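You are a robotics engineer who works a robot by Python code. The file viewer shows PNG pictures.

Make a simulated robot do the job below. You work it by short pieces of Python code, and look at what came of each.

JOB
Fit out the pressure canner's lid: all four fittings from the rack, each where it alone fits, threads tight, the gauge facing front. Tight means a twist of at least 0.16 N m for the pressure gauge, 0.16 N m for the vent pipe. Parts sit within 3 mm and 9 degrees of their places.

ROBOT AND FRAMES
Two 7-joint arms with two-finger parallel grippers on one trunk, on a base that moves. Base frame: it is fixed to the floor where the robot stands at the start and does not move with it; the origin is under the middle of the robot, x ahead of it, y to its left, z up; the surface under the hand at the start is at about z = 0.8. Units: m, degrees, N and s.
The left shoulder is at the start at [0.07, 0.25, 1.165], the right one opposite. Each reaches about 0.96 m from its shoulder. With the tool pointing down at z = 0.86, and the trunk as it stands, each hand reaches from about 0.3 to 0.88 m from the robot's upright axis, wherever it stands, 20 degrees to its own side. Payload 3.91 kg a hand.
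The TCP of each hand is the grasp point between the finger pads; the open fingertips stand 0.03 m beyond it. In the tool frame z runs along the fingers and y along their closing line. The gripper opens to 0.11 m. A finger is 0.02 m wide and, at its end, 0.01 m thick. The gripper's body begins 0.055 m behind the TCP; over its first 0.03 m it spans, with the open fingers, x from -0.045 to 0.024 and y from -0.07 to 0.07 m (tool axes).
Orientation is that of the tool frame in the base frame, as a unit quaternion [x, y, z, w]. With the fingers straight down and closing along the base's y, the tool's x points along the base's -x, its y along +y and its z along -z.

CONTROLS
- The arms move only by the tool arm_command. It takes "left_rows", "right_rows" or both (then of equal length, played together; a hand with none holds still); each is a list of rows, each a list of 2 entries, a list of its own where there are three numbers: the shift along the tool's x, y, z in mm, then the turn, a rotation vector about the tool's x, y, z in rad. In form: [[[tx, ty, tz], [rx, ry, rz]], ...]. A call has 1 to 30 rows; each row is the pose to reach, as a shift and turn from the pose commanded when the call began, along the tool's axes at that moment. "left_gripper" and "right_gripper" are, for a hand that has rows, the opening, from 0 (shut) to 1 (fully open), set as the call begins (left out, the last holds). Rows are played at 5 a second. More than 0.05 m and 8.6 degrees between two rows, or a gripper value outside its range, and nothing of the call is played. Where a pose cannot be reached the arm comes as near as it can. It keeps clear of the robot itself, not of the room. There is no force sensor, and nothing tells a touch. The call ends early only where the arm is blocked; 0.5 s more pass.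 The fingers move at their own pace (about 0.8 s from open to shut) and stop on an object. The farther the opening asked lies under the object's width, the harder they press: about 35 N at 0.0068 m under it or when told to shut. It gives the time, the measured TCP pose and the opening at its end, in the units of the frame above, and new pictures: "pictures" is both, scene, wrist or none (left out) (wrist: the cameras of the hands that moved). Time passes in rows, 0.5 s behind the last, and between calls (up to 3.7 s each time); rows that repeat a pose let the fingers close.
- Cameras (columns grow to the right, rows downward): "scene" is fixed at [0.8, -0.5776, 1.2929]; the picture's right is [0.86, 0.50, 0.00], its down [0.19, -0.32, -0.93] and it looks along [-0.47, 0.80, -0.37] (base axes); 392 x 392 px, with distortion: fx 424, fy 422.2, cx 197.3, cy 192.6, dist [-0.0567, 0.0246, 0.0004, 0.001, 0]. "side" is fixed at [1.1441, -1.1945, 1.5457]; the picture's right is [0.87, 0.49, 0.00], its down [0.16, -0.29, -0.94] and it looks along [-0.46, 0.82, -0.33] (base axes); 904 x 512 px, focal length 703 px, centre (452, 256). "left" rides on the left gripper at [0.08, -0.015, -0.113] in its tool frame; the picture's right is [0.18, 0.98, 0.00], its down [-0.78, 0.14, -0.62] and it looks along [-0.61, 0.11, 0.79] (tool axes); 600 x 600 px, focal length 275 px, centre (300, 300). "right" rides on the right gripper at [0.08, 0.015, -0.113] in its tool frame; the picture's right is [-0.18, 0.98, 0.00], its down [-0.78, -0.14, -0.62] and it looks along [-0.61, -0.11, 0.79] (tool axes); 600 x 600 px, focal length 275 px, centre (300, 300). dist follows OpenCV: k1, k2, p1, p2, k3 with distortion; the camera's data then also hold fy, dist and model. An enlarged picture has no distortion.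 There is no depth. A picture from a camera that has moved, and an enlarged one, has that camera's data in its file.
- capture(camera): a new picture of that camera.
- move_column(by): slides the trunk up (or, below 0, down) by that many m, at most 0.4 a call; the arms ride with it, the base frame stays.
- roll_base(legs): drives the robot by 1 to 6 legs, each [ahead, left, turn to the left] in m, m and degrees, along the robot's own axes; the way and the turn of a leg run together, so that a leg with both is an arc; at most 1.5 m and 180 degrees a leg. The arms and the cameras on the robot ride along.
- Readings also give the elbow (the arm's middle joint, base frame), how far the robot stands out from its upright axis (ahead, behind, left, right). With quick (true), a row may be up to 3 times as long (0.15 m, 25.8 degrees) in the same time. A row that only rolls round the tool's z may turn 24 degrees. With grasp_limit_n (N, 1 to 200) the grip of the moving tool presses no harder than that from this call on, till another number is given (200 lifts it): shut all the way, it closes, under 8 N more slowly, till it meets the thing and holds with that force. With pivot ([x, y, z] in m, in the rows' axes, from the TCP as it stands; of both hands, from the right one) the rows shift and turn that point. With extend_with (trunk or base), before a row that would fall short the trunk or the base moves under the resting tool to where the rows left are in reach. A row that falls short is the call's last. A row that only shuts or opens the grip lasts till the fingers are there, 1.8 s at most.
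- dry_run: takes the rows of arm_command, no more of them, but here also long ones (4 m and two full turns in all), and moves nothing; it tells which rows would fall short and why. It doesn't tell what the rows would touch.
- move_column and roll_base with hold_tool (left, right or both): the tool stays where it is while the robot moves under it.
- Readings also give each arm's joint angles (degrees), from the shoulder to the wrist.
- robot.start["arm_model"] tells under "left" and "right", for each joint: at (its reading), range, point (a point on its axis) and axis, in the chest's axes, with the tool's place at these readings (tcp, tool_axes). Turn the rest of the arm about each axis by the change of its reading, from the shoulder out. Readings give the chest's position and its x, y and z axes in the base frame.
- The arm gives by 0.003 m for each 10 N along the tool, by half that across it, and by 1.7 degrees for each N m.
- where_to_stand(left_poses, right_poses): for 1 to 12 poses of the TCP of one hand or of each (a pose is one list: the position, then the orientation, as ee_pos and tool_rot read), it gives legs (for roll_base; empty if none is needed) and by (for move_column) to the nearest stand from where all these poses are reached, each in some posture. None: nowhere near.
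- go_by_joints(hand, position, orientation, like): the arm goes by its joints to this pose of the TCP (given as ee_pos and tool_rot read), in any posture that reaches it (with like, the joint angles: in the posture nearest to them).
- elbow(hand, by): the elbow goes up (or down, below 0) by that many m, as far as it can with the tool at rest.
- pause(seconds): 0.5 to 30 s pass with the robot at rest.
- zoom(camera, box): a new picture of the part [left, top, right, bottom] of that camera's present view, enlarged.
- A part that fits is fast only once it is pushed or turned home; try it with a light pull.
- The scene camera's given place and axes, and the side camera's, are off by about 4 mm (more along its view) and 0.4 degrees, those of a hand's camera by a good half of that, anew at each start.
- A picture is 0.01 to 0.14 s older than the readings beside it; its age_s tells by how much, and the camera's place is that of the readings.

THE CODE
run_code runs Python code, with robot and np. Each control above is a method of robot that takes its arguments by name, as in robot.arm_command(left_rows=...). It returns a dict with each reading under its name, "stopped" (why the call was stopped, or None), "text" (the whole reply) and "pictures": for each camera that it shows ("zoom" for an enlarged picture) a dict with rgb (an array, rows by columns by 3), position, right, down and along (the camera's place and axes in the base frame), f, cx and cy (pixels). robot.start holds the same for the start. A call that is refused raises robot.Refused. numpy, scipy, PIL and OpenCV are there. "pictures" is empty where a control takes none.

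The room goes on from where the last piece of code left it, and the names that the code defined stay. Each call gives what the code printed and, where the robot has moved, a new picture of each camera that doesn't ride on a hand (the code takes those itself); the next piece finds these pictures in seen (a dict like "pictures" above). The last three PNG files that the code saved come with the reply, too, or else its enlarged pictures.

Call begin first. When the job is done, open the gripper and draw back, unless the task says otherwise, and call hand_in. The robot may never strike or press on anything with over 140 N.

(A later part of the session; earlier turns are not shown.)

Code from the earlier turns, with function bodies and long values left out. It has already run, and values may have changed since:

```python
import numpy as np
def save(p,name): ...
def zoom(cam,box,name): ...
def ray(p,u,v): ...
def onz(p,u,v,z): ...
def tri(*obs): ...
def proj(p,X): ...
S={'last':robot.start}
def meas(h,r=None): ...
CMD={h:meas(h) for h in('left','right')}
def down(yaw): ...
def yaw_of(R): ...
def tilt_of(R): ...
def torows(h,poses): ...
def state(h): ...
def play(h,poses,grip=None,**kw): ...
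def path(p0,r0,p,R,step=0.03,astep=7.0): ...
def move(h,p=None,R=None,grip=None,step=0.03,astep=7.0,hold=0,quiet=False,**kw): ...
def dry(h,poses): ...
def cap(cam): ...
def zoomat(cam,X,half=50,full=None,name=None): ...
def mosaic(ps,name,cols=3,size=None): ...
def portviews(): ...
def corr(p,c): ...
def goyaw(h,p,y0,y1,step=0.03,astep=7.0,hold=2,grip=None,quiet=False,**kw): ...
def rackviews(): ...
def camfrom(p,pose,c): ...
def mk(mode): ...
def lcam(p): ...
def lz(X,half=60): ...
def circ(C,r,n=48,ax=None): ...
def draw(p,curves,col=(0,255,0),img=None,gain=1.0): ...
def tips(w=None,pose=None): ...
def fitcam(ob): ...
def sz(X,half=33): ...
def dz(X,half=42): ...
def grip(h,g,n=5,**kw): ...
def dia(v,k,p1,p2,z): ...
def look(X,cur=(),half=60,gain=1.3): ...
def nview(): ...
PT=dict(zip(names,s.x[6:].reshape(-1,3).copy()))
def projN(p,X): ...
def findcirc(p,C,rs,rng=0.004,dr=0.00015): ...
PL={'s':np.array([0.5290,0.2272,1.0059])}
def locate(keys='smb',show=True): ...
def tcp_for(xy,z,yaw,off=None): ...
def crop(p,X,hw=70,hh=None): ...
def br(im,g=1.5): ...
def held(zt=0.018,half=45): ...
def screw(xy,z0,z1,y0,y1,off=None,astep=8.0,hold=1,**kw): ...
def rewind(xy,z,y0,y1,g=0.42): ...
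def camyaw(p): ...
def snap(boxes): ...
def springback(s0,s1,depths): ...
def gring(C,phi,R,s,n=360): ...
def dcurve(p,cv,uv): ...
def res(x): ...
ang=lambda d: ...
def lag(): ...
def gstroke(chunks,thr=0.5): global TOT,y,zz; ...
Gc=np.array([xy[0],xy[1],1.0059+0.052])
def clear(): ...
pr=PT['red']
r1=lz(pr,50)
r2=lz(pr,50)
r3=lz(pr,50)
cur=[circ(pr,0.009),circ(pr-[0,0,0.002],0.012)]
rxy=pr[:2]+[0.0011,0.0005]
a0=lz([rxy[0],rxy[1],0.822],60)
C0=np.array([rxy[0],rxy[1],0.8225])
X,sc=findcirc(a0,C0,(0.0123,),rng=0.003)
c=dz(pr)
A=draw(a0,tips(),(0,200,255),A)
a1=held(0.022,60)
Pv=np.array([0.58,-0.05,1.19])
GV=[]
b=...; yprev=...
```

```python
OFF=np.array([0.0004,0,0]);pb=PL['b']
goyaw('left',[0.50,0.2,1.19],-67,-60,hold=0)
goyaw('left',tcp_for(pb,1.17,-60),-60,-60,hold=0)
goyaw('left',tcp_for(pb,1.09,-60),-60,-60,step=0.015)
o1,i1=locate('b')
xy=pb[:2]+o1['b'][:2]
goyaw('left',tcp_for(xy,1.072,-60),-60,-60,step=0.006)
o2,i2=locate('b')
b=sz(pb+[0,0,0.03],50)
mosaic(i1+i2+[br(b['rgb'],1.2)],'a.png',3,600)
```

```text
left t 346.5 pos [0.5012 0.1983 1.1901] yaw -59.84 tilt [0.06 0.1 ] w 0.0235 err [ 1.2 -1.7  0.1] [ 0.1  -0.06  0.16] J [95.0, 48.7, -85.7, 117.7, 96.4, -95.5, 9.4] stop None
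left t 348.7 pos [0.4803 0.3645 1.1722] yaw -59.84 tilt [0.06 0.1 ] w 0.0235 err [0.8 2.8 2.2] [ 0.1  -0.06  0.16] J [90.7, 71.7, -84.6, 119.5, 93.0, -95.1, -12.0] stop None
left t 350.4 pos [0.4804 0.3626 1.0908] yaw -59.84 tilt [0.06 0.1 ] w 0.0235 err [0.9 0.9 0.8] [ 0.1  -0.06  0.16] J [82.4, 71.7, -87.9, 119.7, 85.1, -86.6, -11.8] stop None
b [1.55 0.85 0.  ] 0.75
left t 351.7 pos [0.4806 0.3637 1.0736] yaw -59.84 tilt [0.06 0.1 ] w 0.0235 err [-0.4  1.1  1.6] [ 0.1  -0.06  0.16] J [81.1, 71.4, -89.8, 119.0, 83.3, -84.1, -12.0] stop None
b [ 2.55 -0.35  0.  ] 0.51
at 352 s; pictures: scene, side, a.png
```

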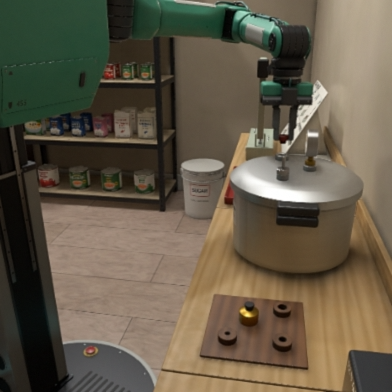

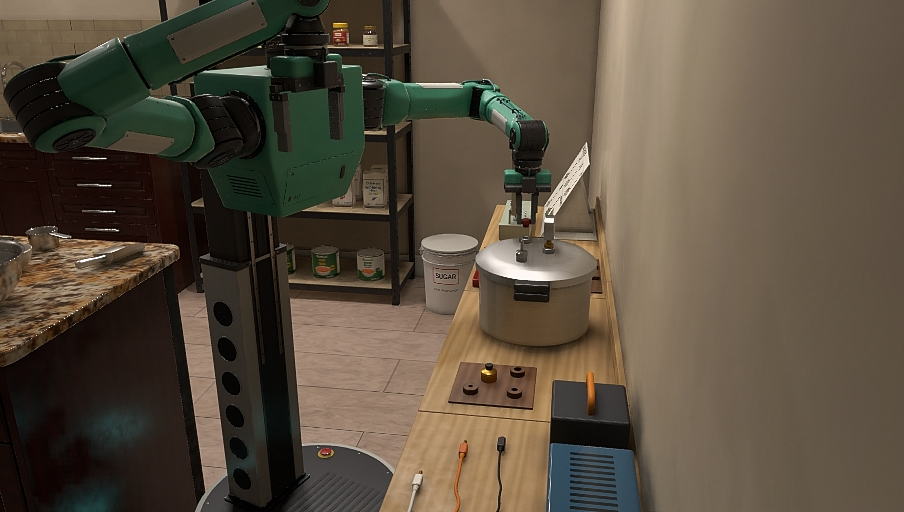

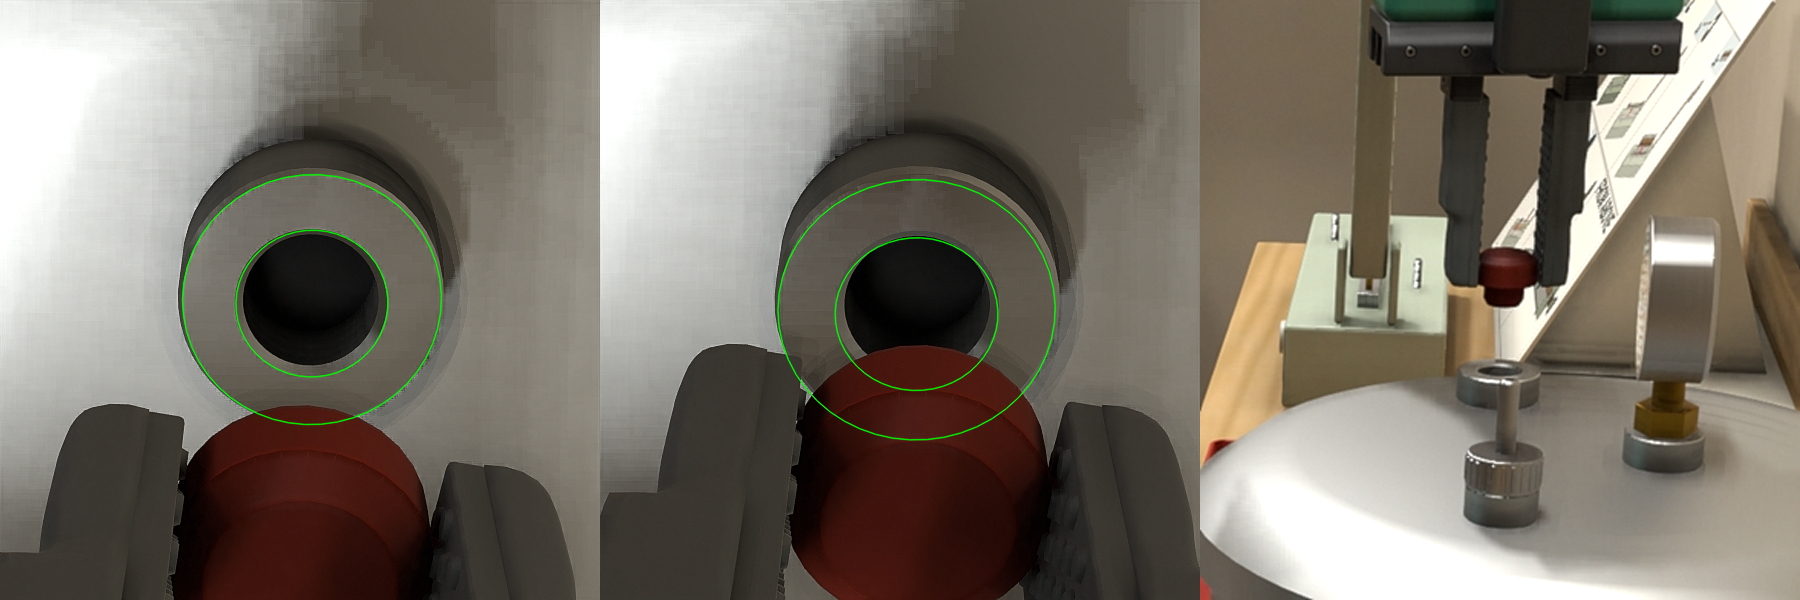

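```python
xy=pb[:2]+[0.0019,0.0005]
goyaw('left',tcp_for(xy,1.047,-60),-60,-60,step=0.006)
b=sz(pb+[0,0,0.01]);c=dz(pb+[0,0,0.01]);h=lz(pb+[0,0,0.005])
Cb=np.array([xy[0],xy[1],pb[2]])
mosaic([br(crop(b,pb+[0,0,0.008],80)),br(crop(c,pb+[0,0,0.008],70)),draw(h,[circ(Cb,0.016)])],'b.png',3,600)
```

```text
left t 353.5 pos [0.4802 0.3629 1.0477] yaw -59.84 tilt [0.06 0.1 ] w 0.0235 err [-1.2  0.7  0.7] [ 0.1  -0.06  0.16] J [78.6, 70.8, -90.8, 118.2, 80.9, -81.5, -11.9] stop None
at 354 s; pictures: scene, side, b.png
```

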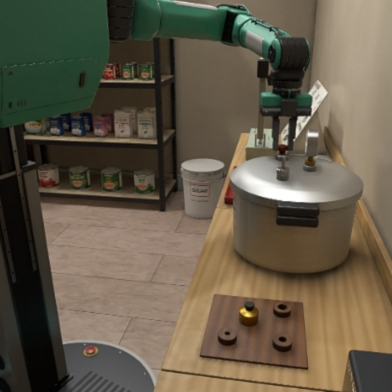

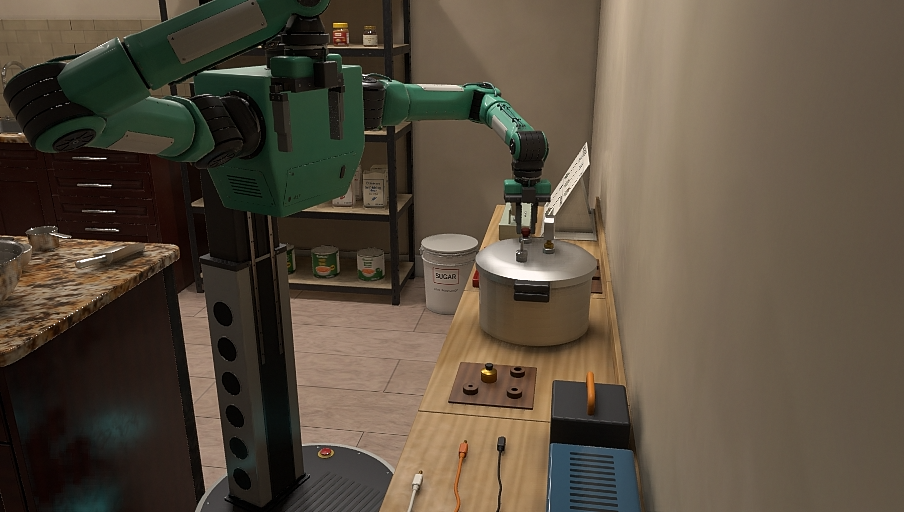

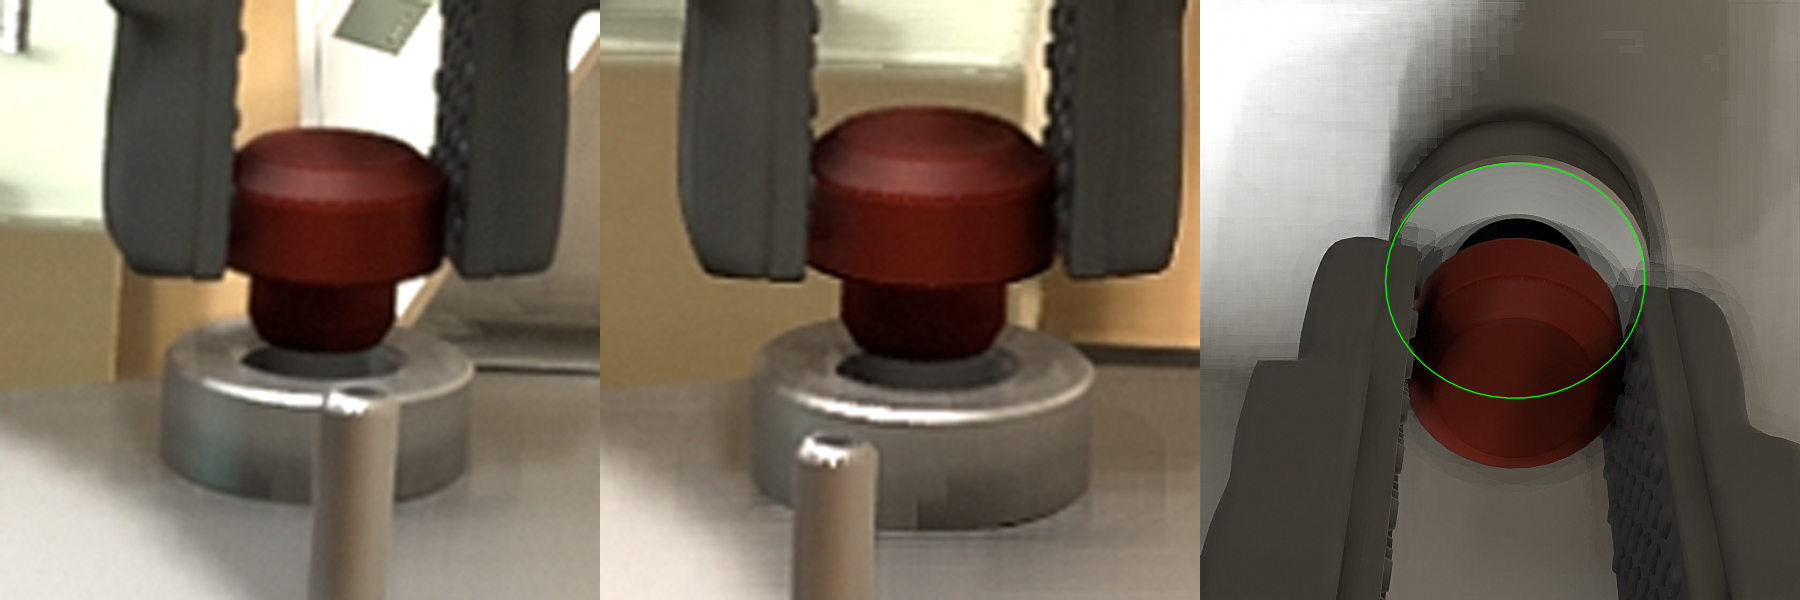

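```python
ims=[]
for zz in(1.042,1.039,1.036,1.033):
    goyaw('left',tcp_for(xy,zz,-60),-60,-60,step=0.002,grip=0.0,grasp_limit_n=32)
    c=dz(pb+[0,0,0.01]);ims.append(br(crop(c,pb+[0,0,0.005],60)))
mosaic(ims,'a.png',4,450)
```

```text
left t 354.6 pos [0.4815 0.3646 1.0446] yaw -59.90 tilt [-0.2   0.11] w 0.0235 err [0.1 2.4 2.6] [0.11 0.2  0.1 ] J [78.2, 70.6, -90.9, 117.7, 80.8, -81.3, -12.1] stop None
left t 355.5 pos [0.4802 0.3639 1.0436] yaw -59.90 tilt [-0.2   0.11] w 0.0235 err [-1.2  1.7  4.6] [0.11 0.2  0.1 ] J [78.0, 70.5, -91.0, 117.5, 80.7, -81.2, -12.1] stop None
left t 356.4 pos [0.4806 0.364  1.0424] yaw -59.90 tilt [-0.04  0.16] w 0.0235 err [-0.8  1.8  6.4] [0.16 0.04 0.1 ] J [77.8, 70.5, -91.0, 117.4, 80.5, -81.0, -12.1] stop None
left t 357.3 pos [0.4804 0.3632 1.0418] yaw -59.90 tilt [-0.04  0.16] w 0.0235 err [-1.   1.   8.8] [0.16 0.04 0.1 ] J [77.7, 70.4, -91.0, 117.4, 80.3, -80.9, -12.1] stop None
at 357 s; pictures: scene, side, a.png
```

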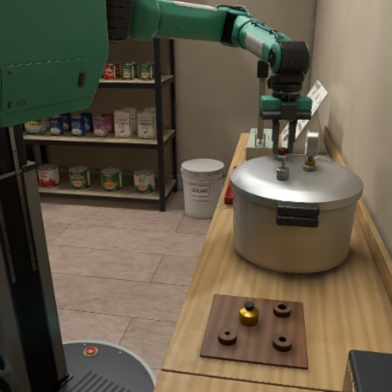

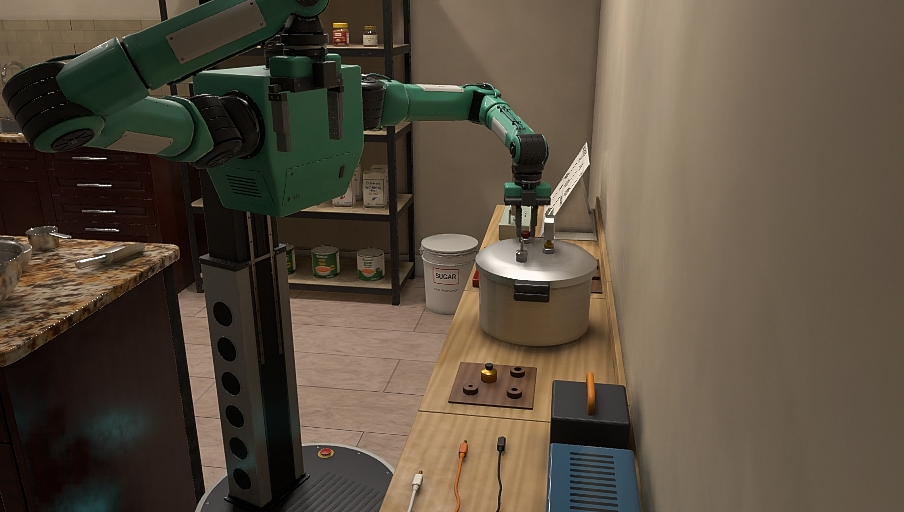

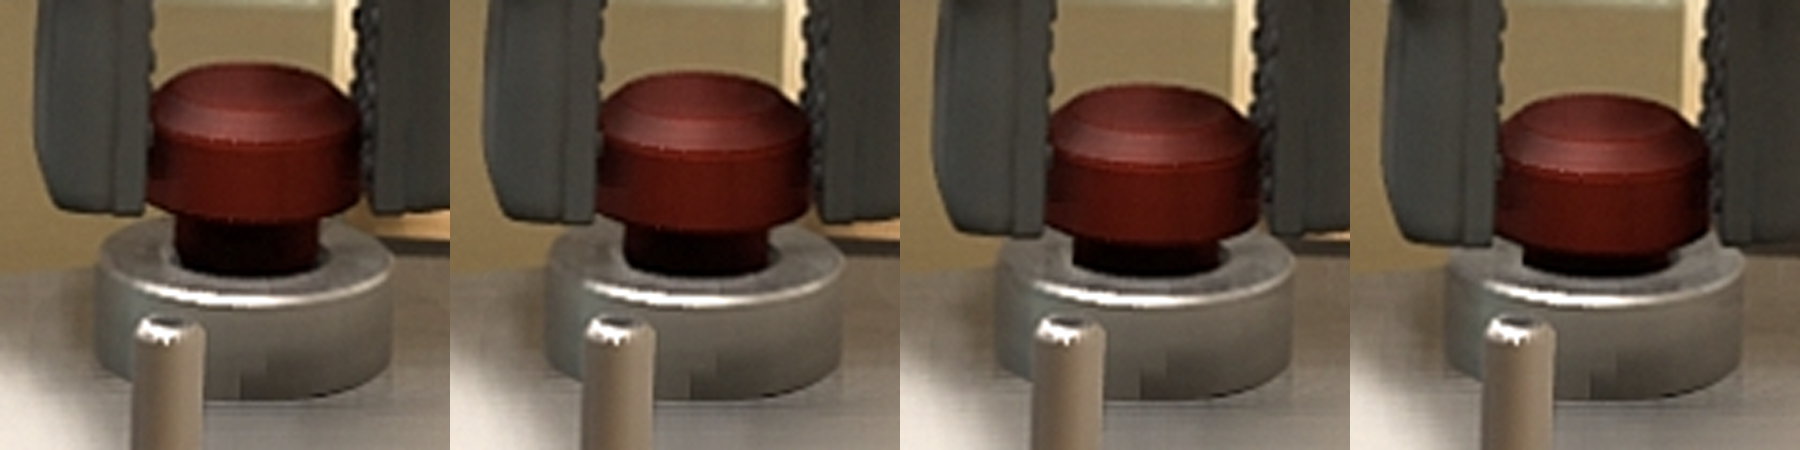

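```python
ims=[]
for zz in(1.030,1.027,1.024,1.021):
    goyaw('left',tcp_for(xy,zz,-60),-60,-60,step=0.002)
    c=dz(pb+[0,0,0.01]);ims.append(br(crop(c,pb+[0,0,0.005],60)))
    if S['last']['stopped'] or meas('left')[0][2]<1.0368: break
mosaic(ims,'a.png',4,450)
```

```text
left t 358.2 pos [0.4798 0.3635 1.0373] yaw -59.90 tilt [-0.1   0.06] w 0.0235 err [-1.6  1.3  7.3] [0.06 0.1  0.1 ] J [77.3, 70.4, -91.1, 117.3, 80.0, -80.4, -12.1] stop None
left t 359.1 pos [0.4798 0.3635 1.0373] yaw -59.90 tilt [-0.1   0.06] w 0.0235 err [-1.6  1.3 10.3] [0.06 0.1  0.1 ] J [77.2, 70.3, -91.1, 117.1, 80.1, -80.3, -12.3] stop None
left t 360.0 pos [0.4799 0.3635 1.0373] yaw -59.90 tilt [-0.1   0.06] w 0.0235 err [-1.5  1.3 13.3] [0.06 0.1  0.1 ] J [77.1, 70.3, -91.0, 116.9, 80.1, -80.3, -12.4] stop None
left t 360.9 pos [0.4799 0.3635 1.0373] yaw -59.90 tilt [-0.1   0.06] w 0.0235 err [-1.5  1.3 16.3] [0.06 0.1  0.1 ] J [77.1, 70.2, -91.0, 116.8, 80.1, -80.3, -12.4] stop None
at 361 s; pictures: scene, side, a.png
```

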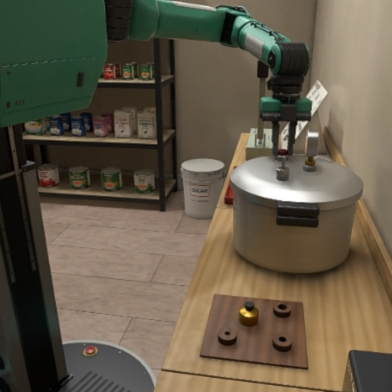

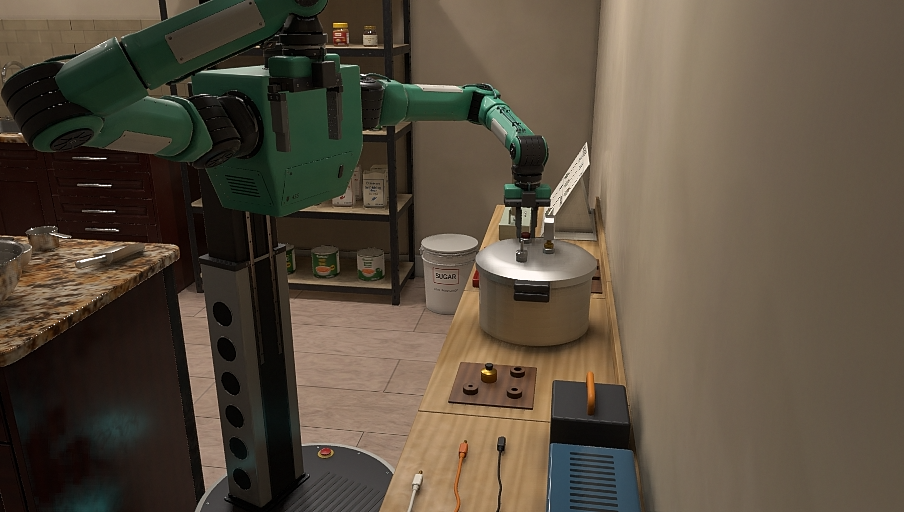

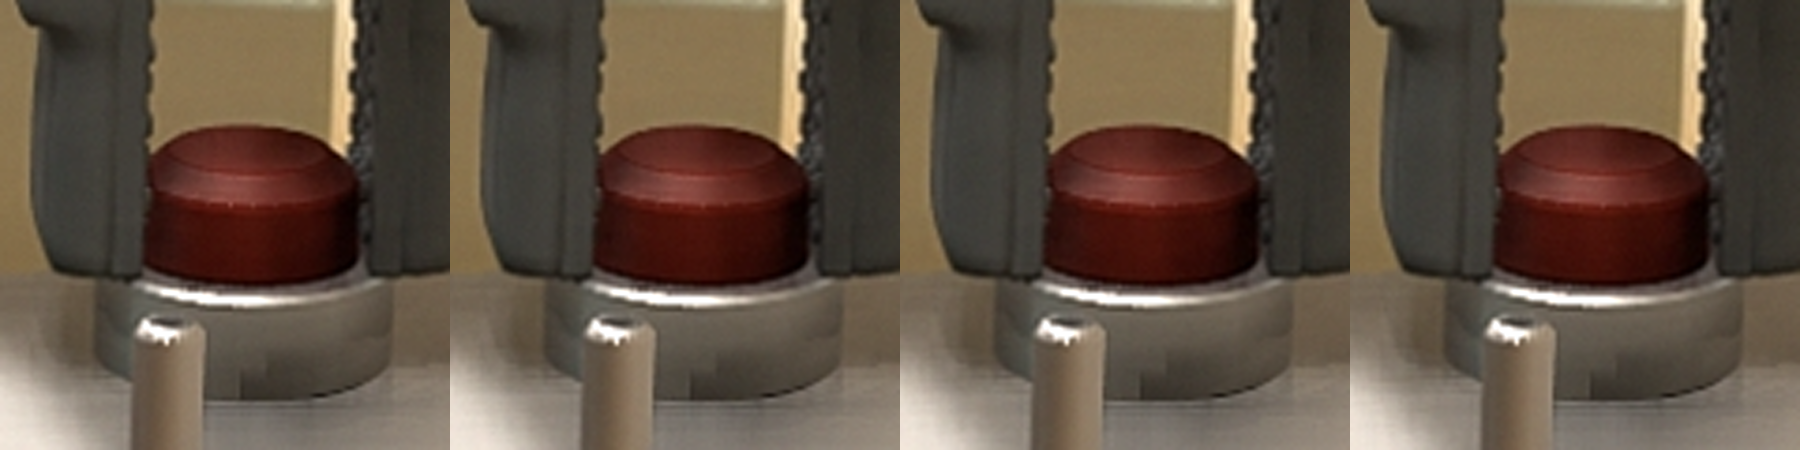

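```python
goyaw('left',tcp_for(xy,1.0362,-60),-60,-60,step=0.003)
goyaw('left',tcp_for(xy,1.0382,-60),-60,-60,step=0.003)
c=dz(pb+[0,0,0.01]);i0=br(crop(c,pb+[0,0,0.005],60))
goyaw('left',tcp_for(xy,1.0365,-60),-60,-60,step=0.003,hold=0)
grip('left',0.37,4)
goyaw('left',tcp_for(xy,1.06,-60),-60,-60,step=0.008)
c=dz(pb+[0,0,0.01]);i1=br(crop(c,pb+[0,0,0.005],60));b=sz(pb+[0,0,0.01]);i2=br(crop(b,pb+[0,0,0.005],65))
mosaic([i0,i1,i2],'a.png',3,600)
```

```text
left t 362.6 pos [0.4799 0.3635 1.0373] yaw -59.90 tilt [-0.1   0.06] w 0.0235 err [-1.5  1.3  1.1] [0.06 0.1  0.1 ] J [77.0, 70.5, -90.7, 117.5, 80.0, -80.6, -12.0] stop None
left t 363.3 pos [0.48   0.3636 1.0373] yaw -59.90 tilt [-0.16 -0.04] w 0.0235 err [-1.4  1.4 -0.9] [-0.04  0.16  0.1 ] J [77.0, 70.5, -90.7, 117.5, 80.1, -80.7, -12.1] stop None
left t 363.7 pos [0.48   0.3636 1.0373] yaw -59.90 tilt [-0.16 -0.04] w 0.0235 err [-1.4  1.4  0.8] [-0.04  0.16  0.1 ] J [77.0, 70.5, -90.7, 117.5, 80.1, -80.6, -12.1] stop None
left t 364.9 pos [0.4826 0.3633 1.0385] yaw -59.90 tilt [-0.26  0.02] w 0.0405 err [1.2 1.1 2. ] [0.02 0.26 0.1 ] J [77.1, 70.4, -90.6, 117.3, 80.3, -80.8, -12.2] stop None
left t 366.3 pos [0.4808 0.3639 1.0611] yaw -60.00 tilt [-0.26  0.02] w 0.0405 err [-0.6  1.7  1.1] [ 0.02  0.26 -0.  ] J [78.7, 71.0, -89.0, 118.3, 82.2, -83.3, -12.3] stop None
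at 366 s; pictures: scene, side, a.png
```

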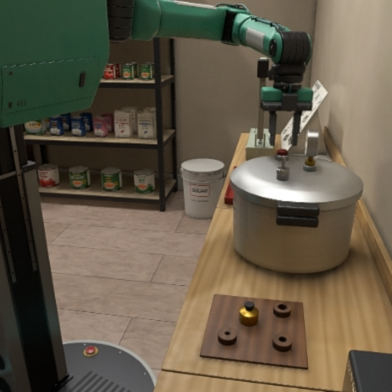

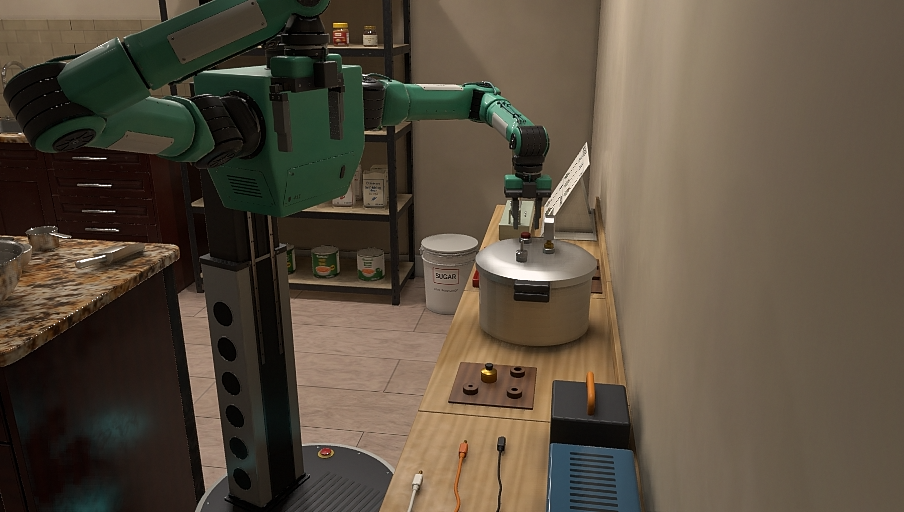

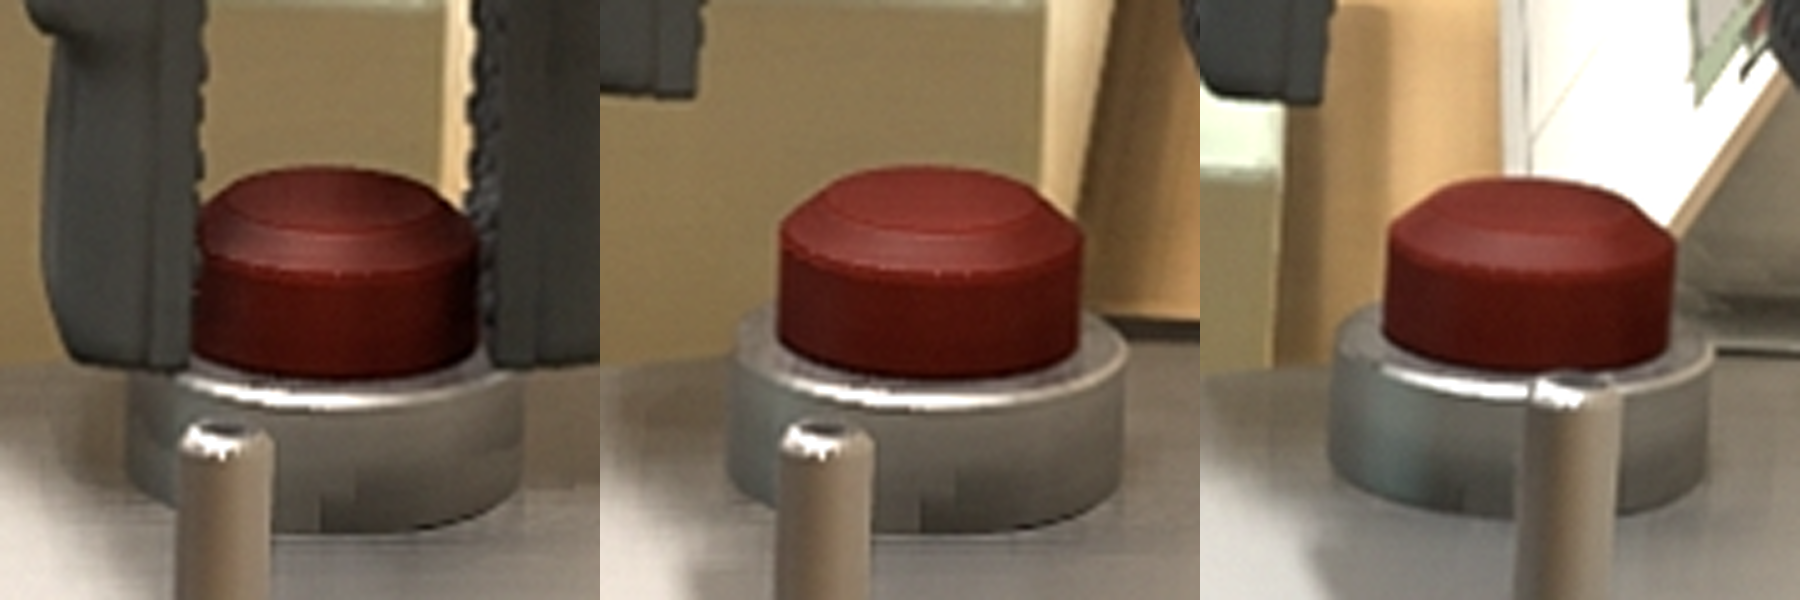

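```python
xyb=pb[:2]+[0.0014,0.0005]
goyaw('left',[xyb[0],xyb[1],1.06],-60,-60,hold=0,quiet=True)
grip('left',0.0,5,grasp_limit_n=16)
goyaw('left',[xyb[0],xyb[1],1.048],-60,-60,step=0.004)
goyaw('left',[xyb[0],xyb[1],1.038],-60,-60,step=0.002)
c=dz(pb+[0,0,0.01]);i0=br(crop(c,pb+[0,0,0.005],60))
goyaw('left',[xyb[0],xyb[1],1.07],-60,-60,step=0.006)
c=dz(pb+[0,0,0.01]);i2=br(crop(c,pb+[0,0,0.005],60))
goyaw('left',[xyb[0],xyb[1],1.18],-60,-60,hold=0)
goyaw('left',[0.52,0.15,1.18],-60,20,hold=0,grip=0.55)
pw=PT['wt']
goyaw('left',[pw[0],pw[1],1.10],20,20,hold=0)
goyaw('left',[pw[0],pw[1],0.91],20,20,step=0.025);clear()
w1=lz(pw,55)
goyaw('left',[pw[0],pw[1],0.91],20,-70);clear()
w2=lz(pw,55)
b=sz(pw-[0,0,0.015]);c=dz(pw-[0,0,0.015])
cur=[circ(pw,0.007),circ(pw-[0,0,0.018],0.016),circ([pw[0],pw[1],0.805],0.016)]
mosaic([i1,i0,i2],'a.png',3,450);mosaic([draw(w,cur,gain=1.5) for w in(w1,w2)],'b.png',2,700)
mosaic([br(crop(b,pw-[0,0,0.018],110)),br(crop(c,pw-[0,0,0.018],80))],'c.png',2,700)
```

```text
left t 369.6 pos [0.4803 0.3637 1.0612] yaw -59.85 tilt [ 0.1  -0.06] w 0.0001 err [-0.4  1.1  1.2] [-0.06 -0.1   0.16] J [78.6, 71.1, -88.9, 118.5, 82.0, -83.2, -12.1] stop None
left t 370.9 pos [0.4797 0.364  1.0484] yaw -60.00 tilt [0. 0.] w 0.0001 err [-1.   1.4  0.4] [ 0.  0. -0.] J [77.4, 70.9, -89.3, 118.1, 80.9, -82.0, -12.2] stop None
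left t 372.6 pos [0.4797 0.3637 1.0481] yaw -59.84 tilt [0.27 0.24] w 0.0001 err [-1.   1.1 10.1] [ 0.24 -0.27  0.16] J [77.2, 70.8, -89.2, 117.8, 80.7, -81.8, -12.3] stop None
left t 374.3 pos [0.4793 0.3634 1.0705] yaw -59.84 tilt [0. 0.] w 0.0001 err [-1.4  0.8  0.5] [0.   0.   0.16] J [79.0, 71.3, -88.2, 118.7, 82.5, -84.0, -12.2] stop None
left t 375.7 pos [0.4809 0.3641 1.1806] yaw -59.84 tilt [0. 0.] w 0.0001 err [0.2 1.5 0.6] [0.   0.   0.16] J [88.8, 71.6, -81.9, 119.4, 92.9, -96.1, -12.1] stop None
left t 379.3 pos [0.5198 0.1512 1.1801] yaw 20.03 tilt [0.28 0.4 ] w 0.0607 err [-0.2  1.2  0.1] [ 0.4  -0.28  0.04] J [89.3, 40.8, -84.0, 113.4, 91.4, -95.5, 92.6] stop None
left t 381.3 pos [ 0.562  -0.004   1.1026] yaw 20.04 tilt [0.21 0.15] w 0.0607 err [-1.2  1.6  2.6] [ 0.15 -0.21  0.04] J [82.5, 17.8, -87.9, 94.8, 82.6, -90.4, 96.8] stop None
left t 383.4 pos [ 0.5643 -0.0038  0.9086] yaw 19.92 tilt [0.09 0.13] w 0.0607 err [ 1.1  1.8 -1.4] [ 0.13 -0.09 -0.08] J [68.5, 14.7, -96.6, 83.4, 69.9, -76.1, 92.4] stop None
elbow [0.4318 0.3304 1.1984] forearm axis to gauge centre, vent tip [0.165, 0.123]
left t 386.8 pos [ 0.5635 -0.0042  0.9121] yaw -69.89 tilt [0. 0.] w 0.0607 err [0.3 1.4 2.1] [0.   0.   0.11] J [73.5, 13.8, -103.8, 83.5, 75.1, -70.9, 4.2] stop None
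elbow [0.4454 0.3301 1.2285] forearm axis to gauge centre, vent tip [0.177, 0.137]
at 387 s; pictures: scene, side, a.png, b.png, c.png
```

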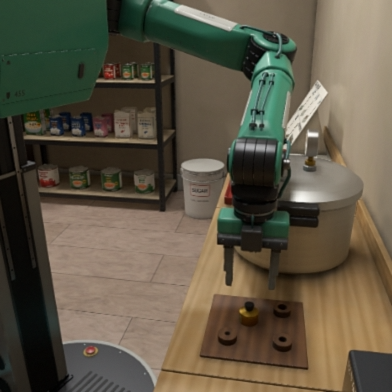

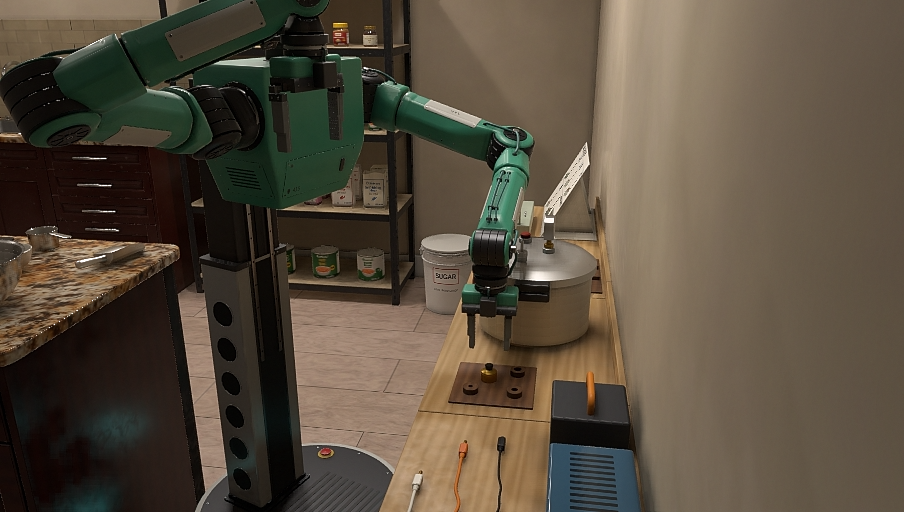

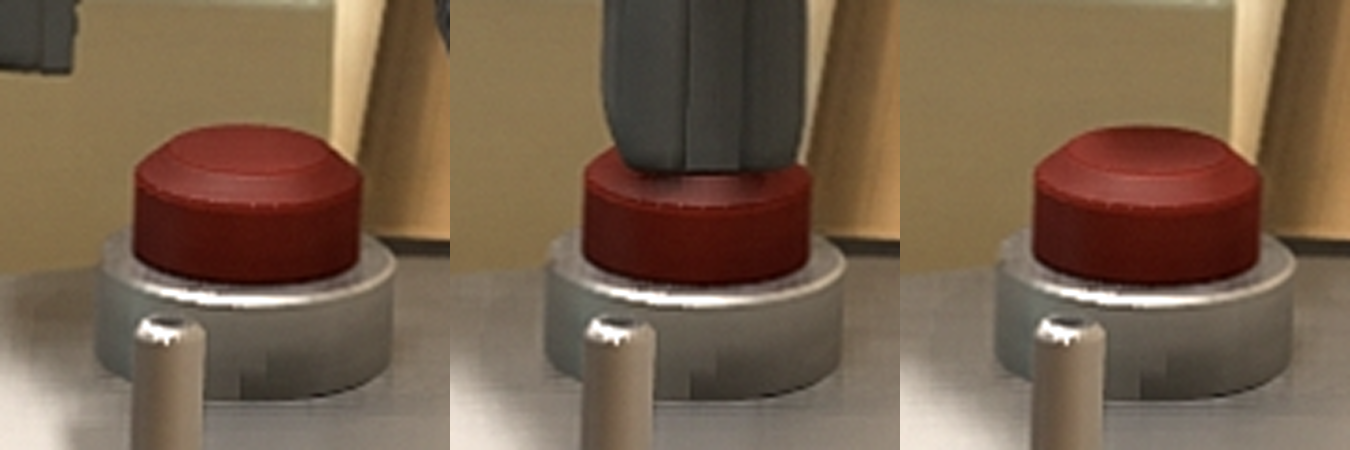

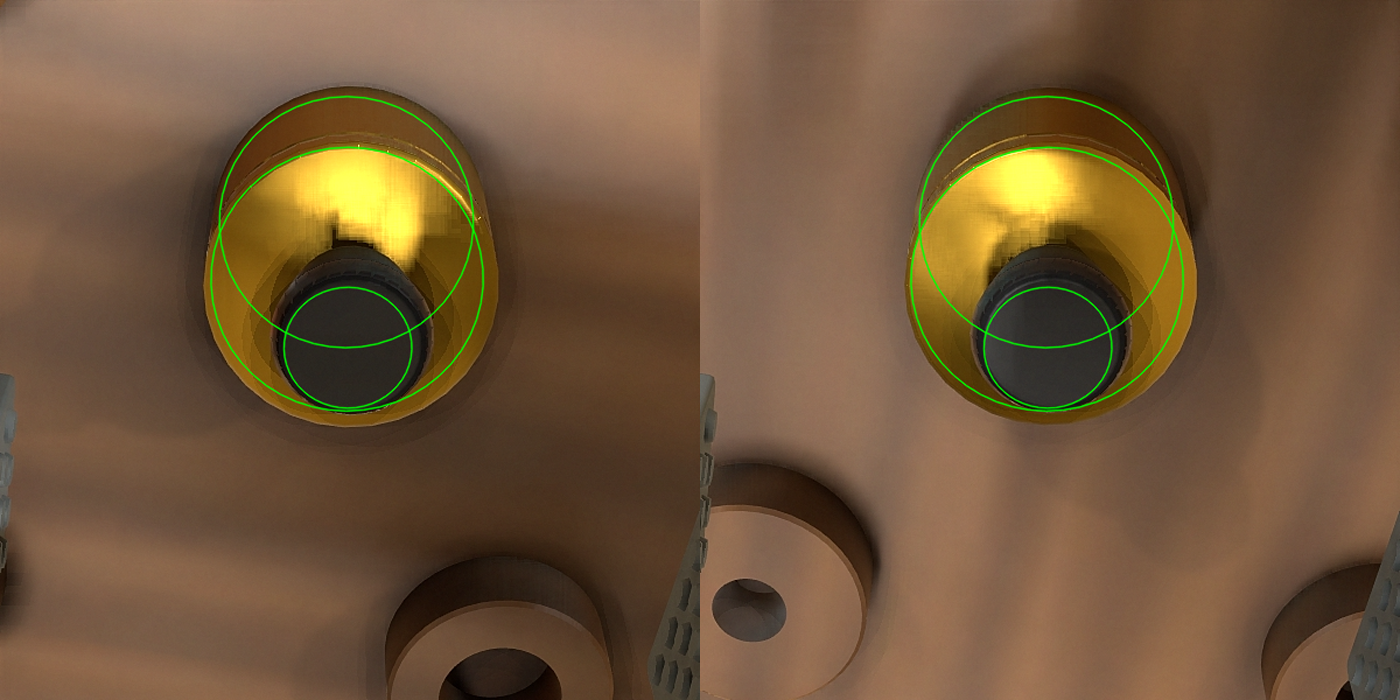

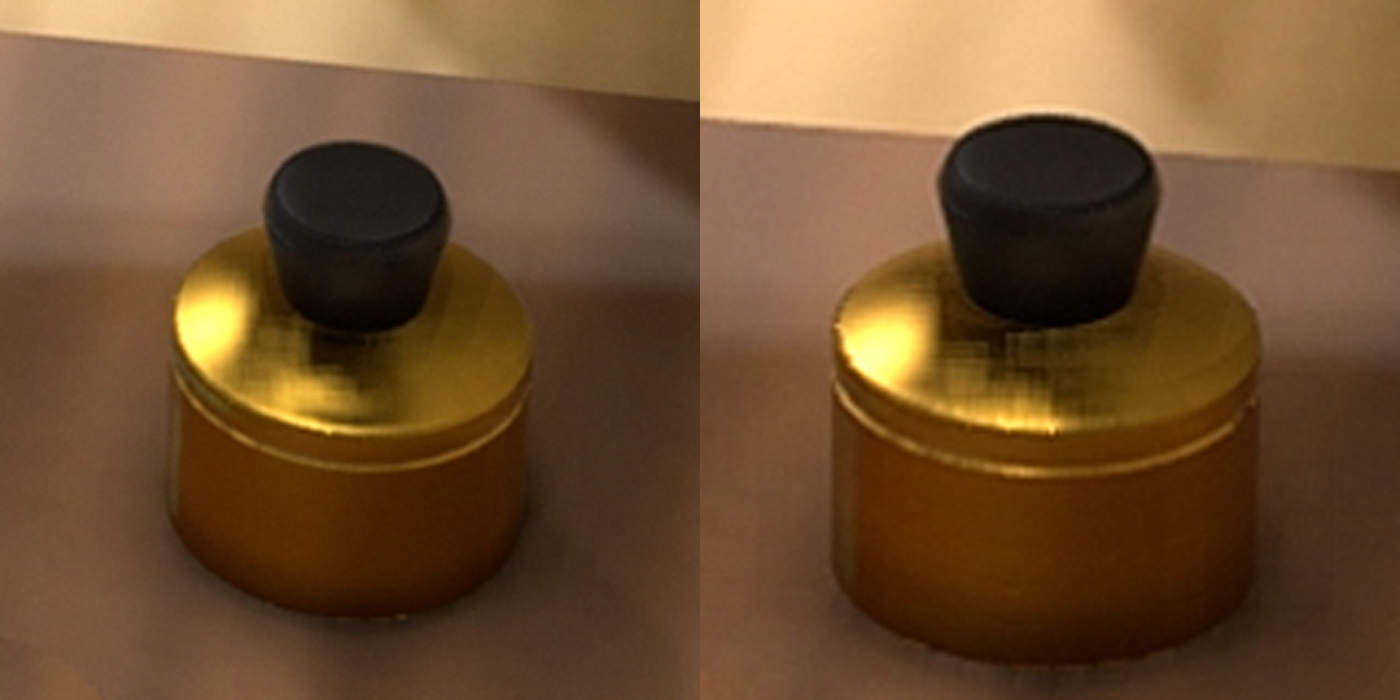

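```python
wxy=pw[:2]+[0.0003,0.0005]
goyaw('left',[wxy[0],wxy[1],0.93],-70,-70,hold=0,quiet=True)
goyaw('left',[wxy[0],wxy[1],0.93],-70,70,astep=8,grip=0.48);clear()
goyaw('left',[wxy[0],wxy[1],0.87],70,70,step=0.015);clear()
goyaw('left',[wxy[0],wxy[1],0.840],70,70,step=0.008);clear()
C0=np.array([wxy[0],wxy[1],pw[2]])
a0=lz(C0-[0,0,0.015],70)
A=draw(a0,[circ(C0,0.007),circ(C0-[0,0,0.016],0.017),circ([C0[0],C0[1],0.805],0.017)],gain=1.5);A=draw(a0,tips(),(0,200,255),A)
b=sz(pw-[0,0,0.015])
mosaic([A,br(crop(b,pw-[0,0,0.018],150))],'a.png',2,800)
```

```text
left t 391.6 pos [ 0.5634 -0.0043  0.9314] yaw 69.89 tilt [-0.07  0.09] w 0.0527 err [-0.1  0.8  1.4] [ 0.09  0.07 -0.11] J [66.4, 15.5, -91.1, 85.3, 67.5, -80.9, 141.6] stop None
elbow [0.4267 0.3388 1.189 ] forearm axis to gauge centre, vent tip [0.164, 0.127]
left t 393.1 pos [ 0.5624 -0.0032  0.8703] yaw 69.89 tilt [ 0.07 -0.09] w 0.0527 err [-1.1  1.9  0.3] [-0.09 -0.07 -0.11] J [62.5, 13.9, -93.5, 79.5, 64.8, -75.6, 139.5] stop None
elbow [0.4198 0.3272 1.1634] forearm axis to gauge centre, vent tip [0.15, 0.097]
left t 394.6 pos [ 0.5632 -0.004   0.8402] yaw 69.80 tilt [ 0.16 -0.03] w 0.0527 err [-0.3  1.1  0.2] [-0.03 -0.16 -0.2 ] J [60.7, 12.7, -94.9, 75.7, 63.9, -72.6, 138.2] stop None
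elbow [0.4115 0.3174 1.1483] forearm axis to gauge centre, vent tip [0.149, 0.088]
at 395 s; pictures: scene, side, a.png
```

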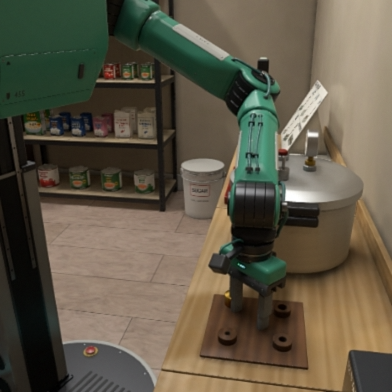

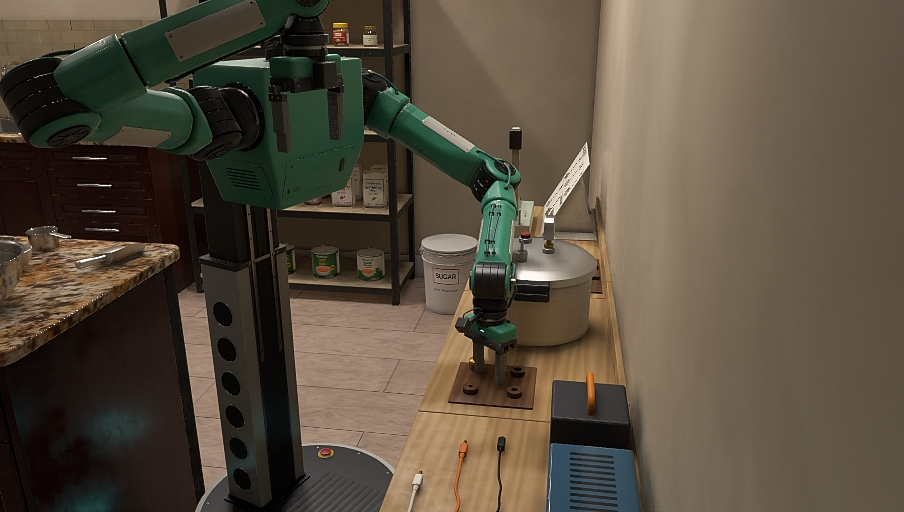

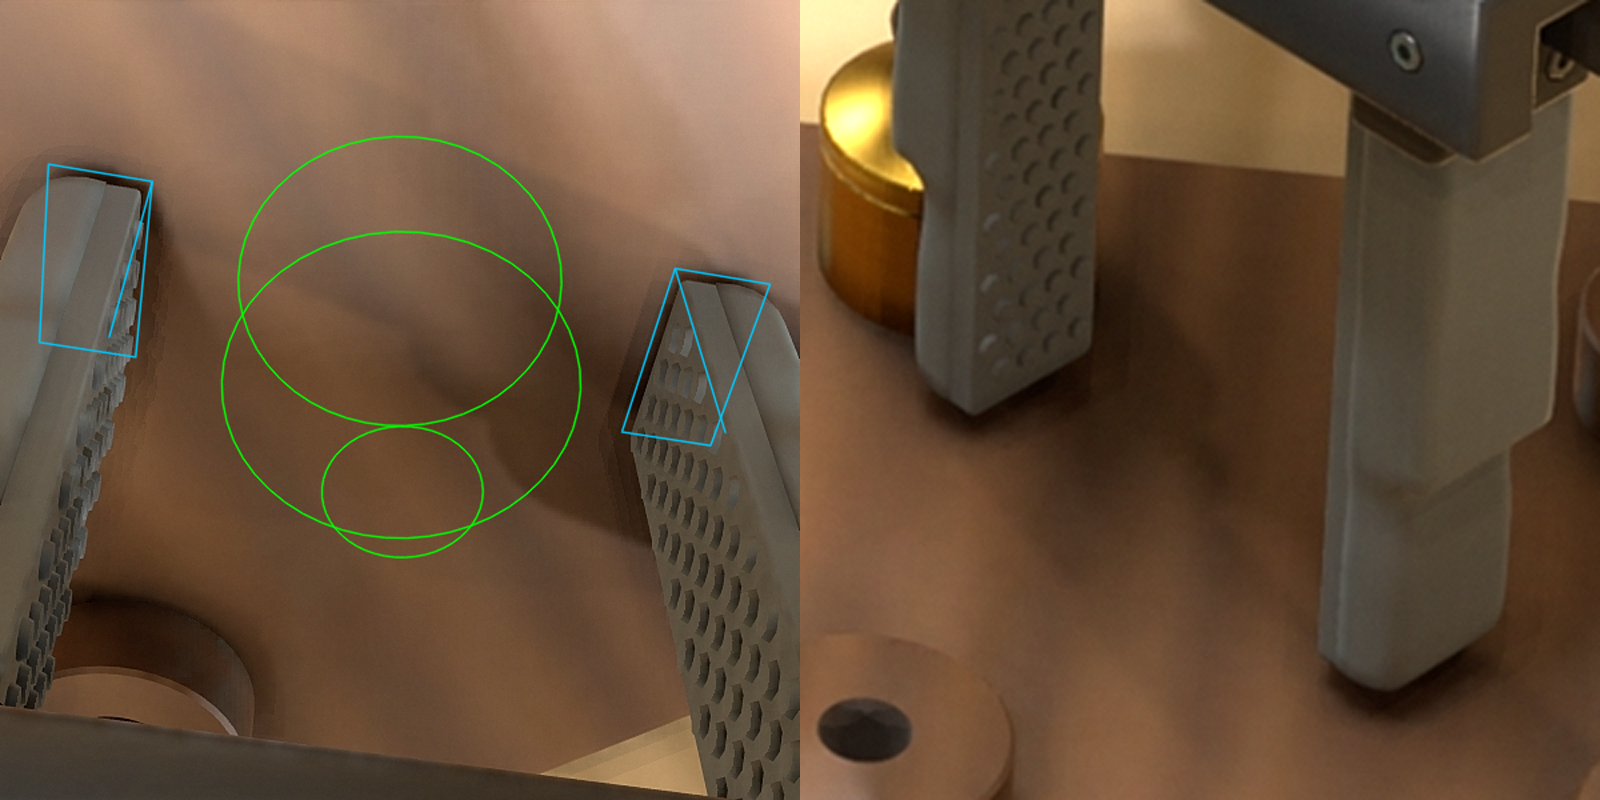

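```python
f0=lcam(cap('left'));b0=sz([0.53,0.015,0.82],45);c0=dz([0.53,0.015,0.82])
goyaw('left',[wxy[0],wxy[1],0.93],70,70,step=0.012);clear()
f=lcam(cap('left'));b=sz([0.53,0.015,0.82],45);c=dz([0.53,0.015,0.82])
mosaic([f0,f],'a.png',2);mosaic([br(b0['rgb']),br(b['rgb'])],'b.png',2,784);save(c,'c.png')
```

```text
left t 396.7 pos [ 0.5637 -0.0024  0.9317] yaw 69.80 tilt [ 0.07 -0.09] w 0.0527 err [0.2 2.7 1.7] [-0.09 -0.07 -0.2 ] J [66.7, 15.7, -91.3, 85.6, 67.8, -80.7, 141.8] stop None
elbow [0.4295 0.3397 1.189 ] forearm axis to gauge centre, vent tip [0.162, 0.126]
at 397 s; pictures: scene, side, a.png, b.png, c.png
```

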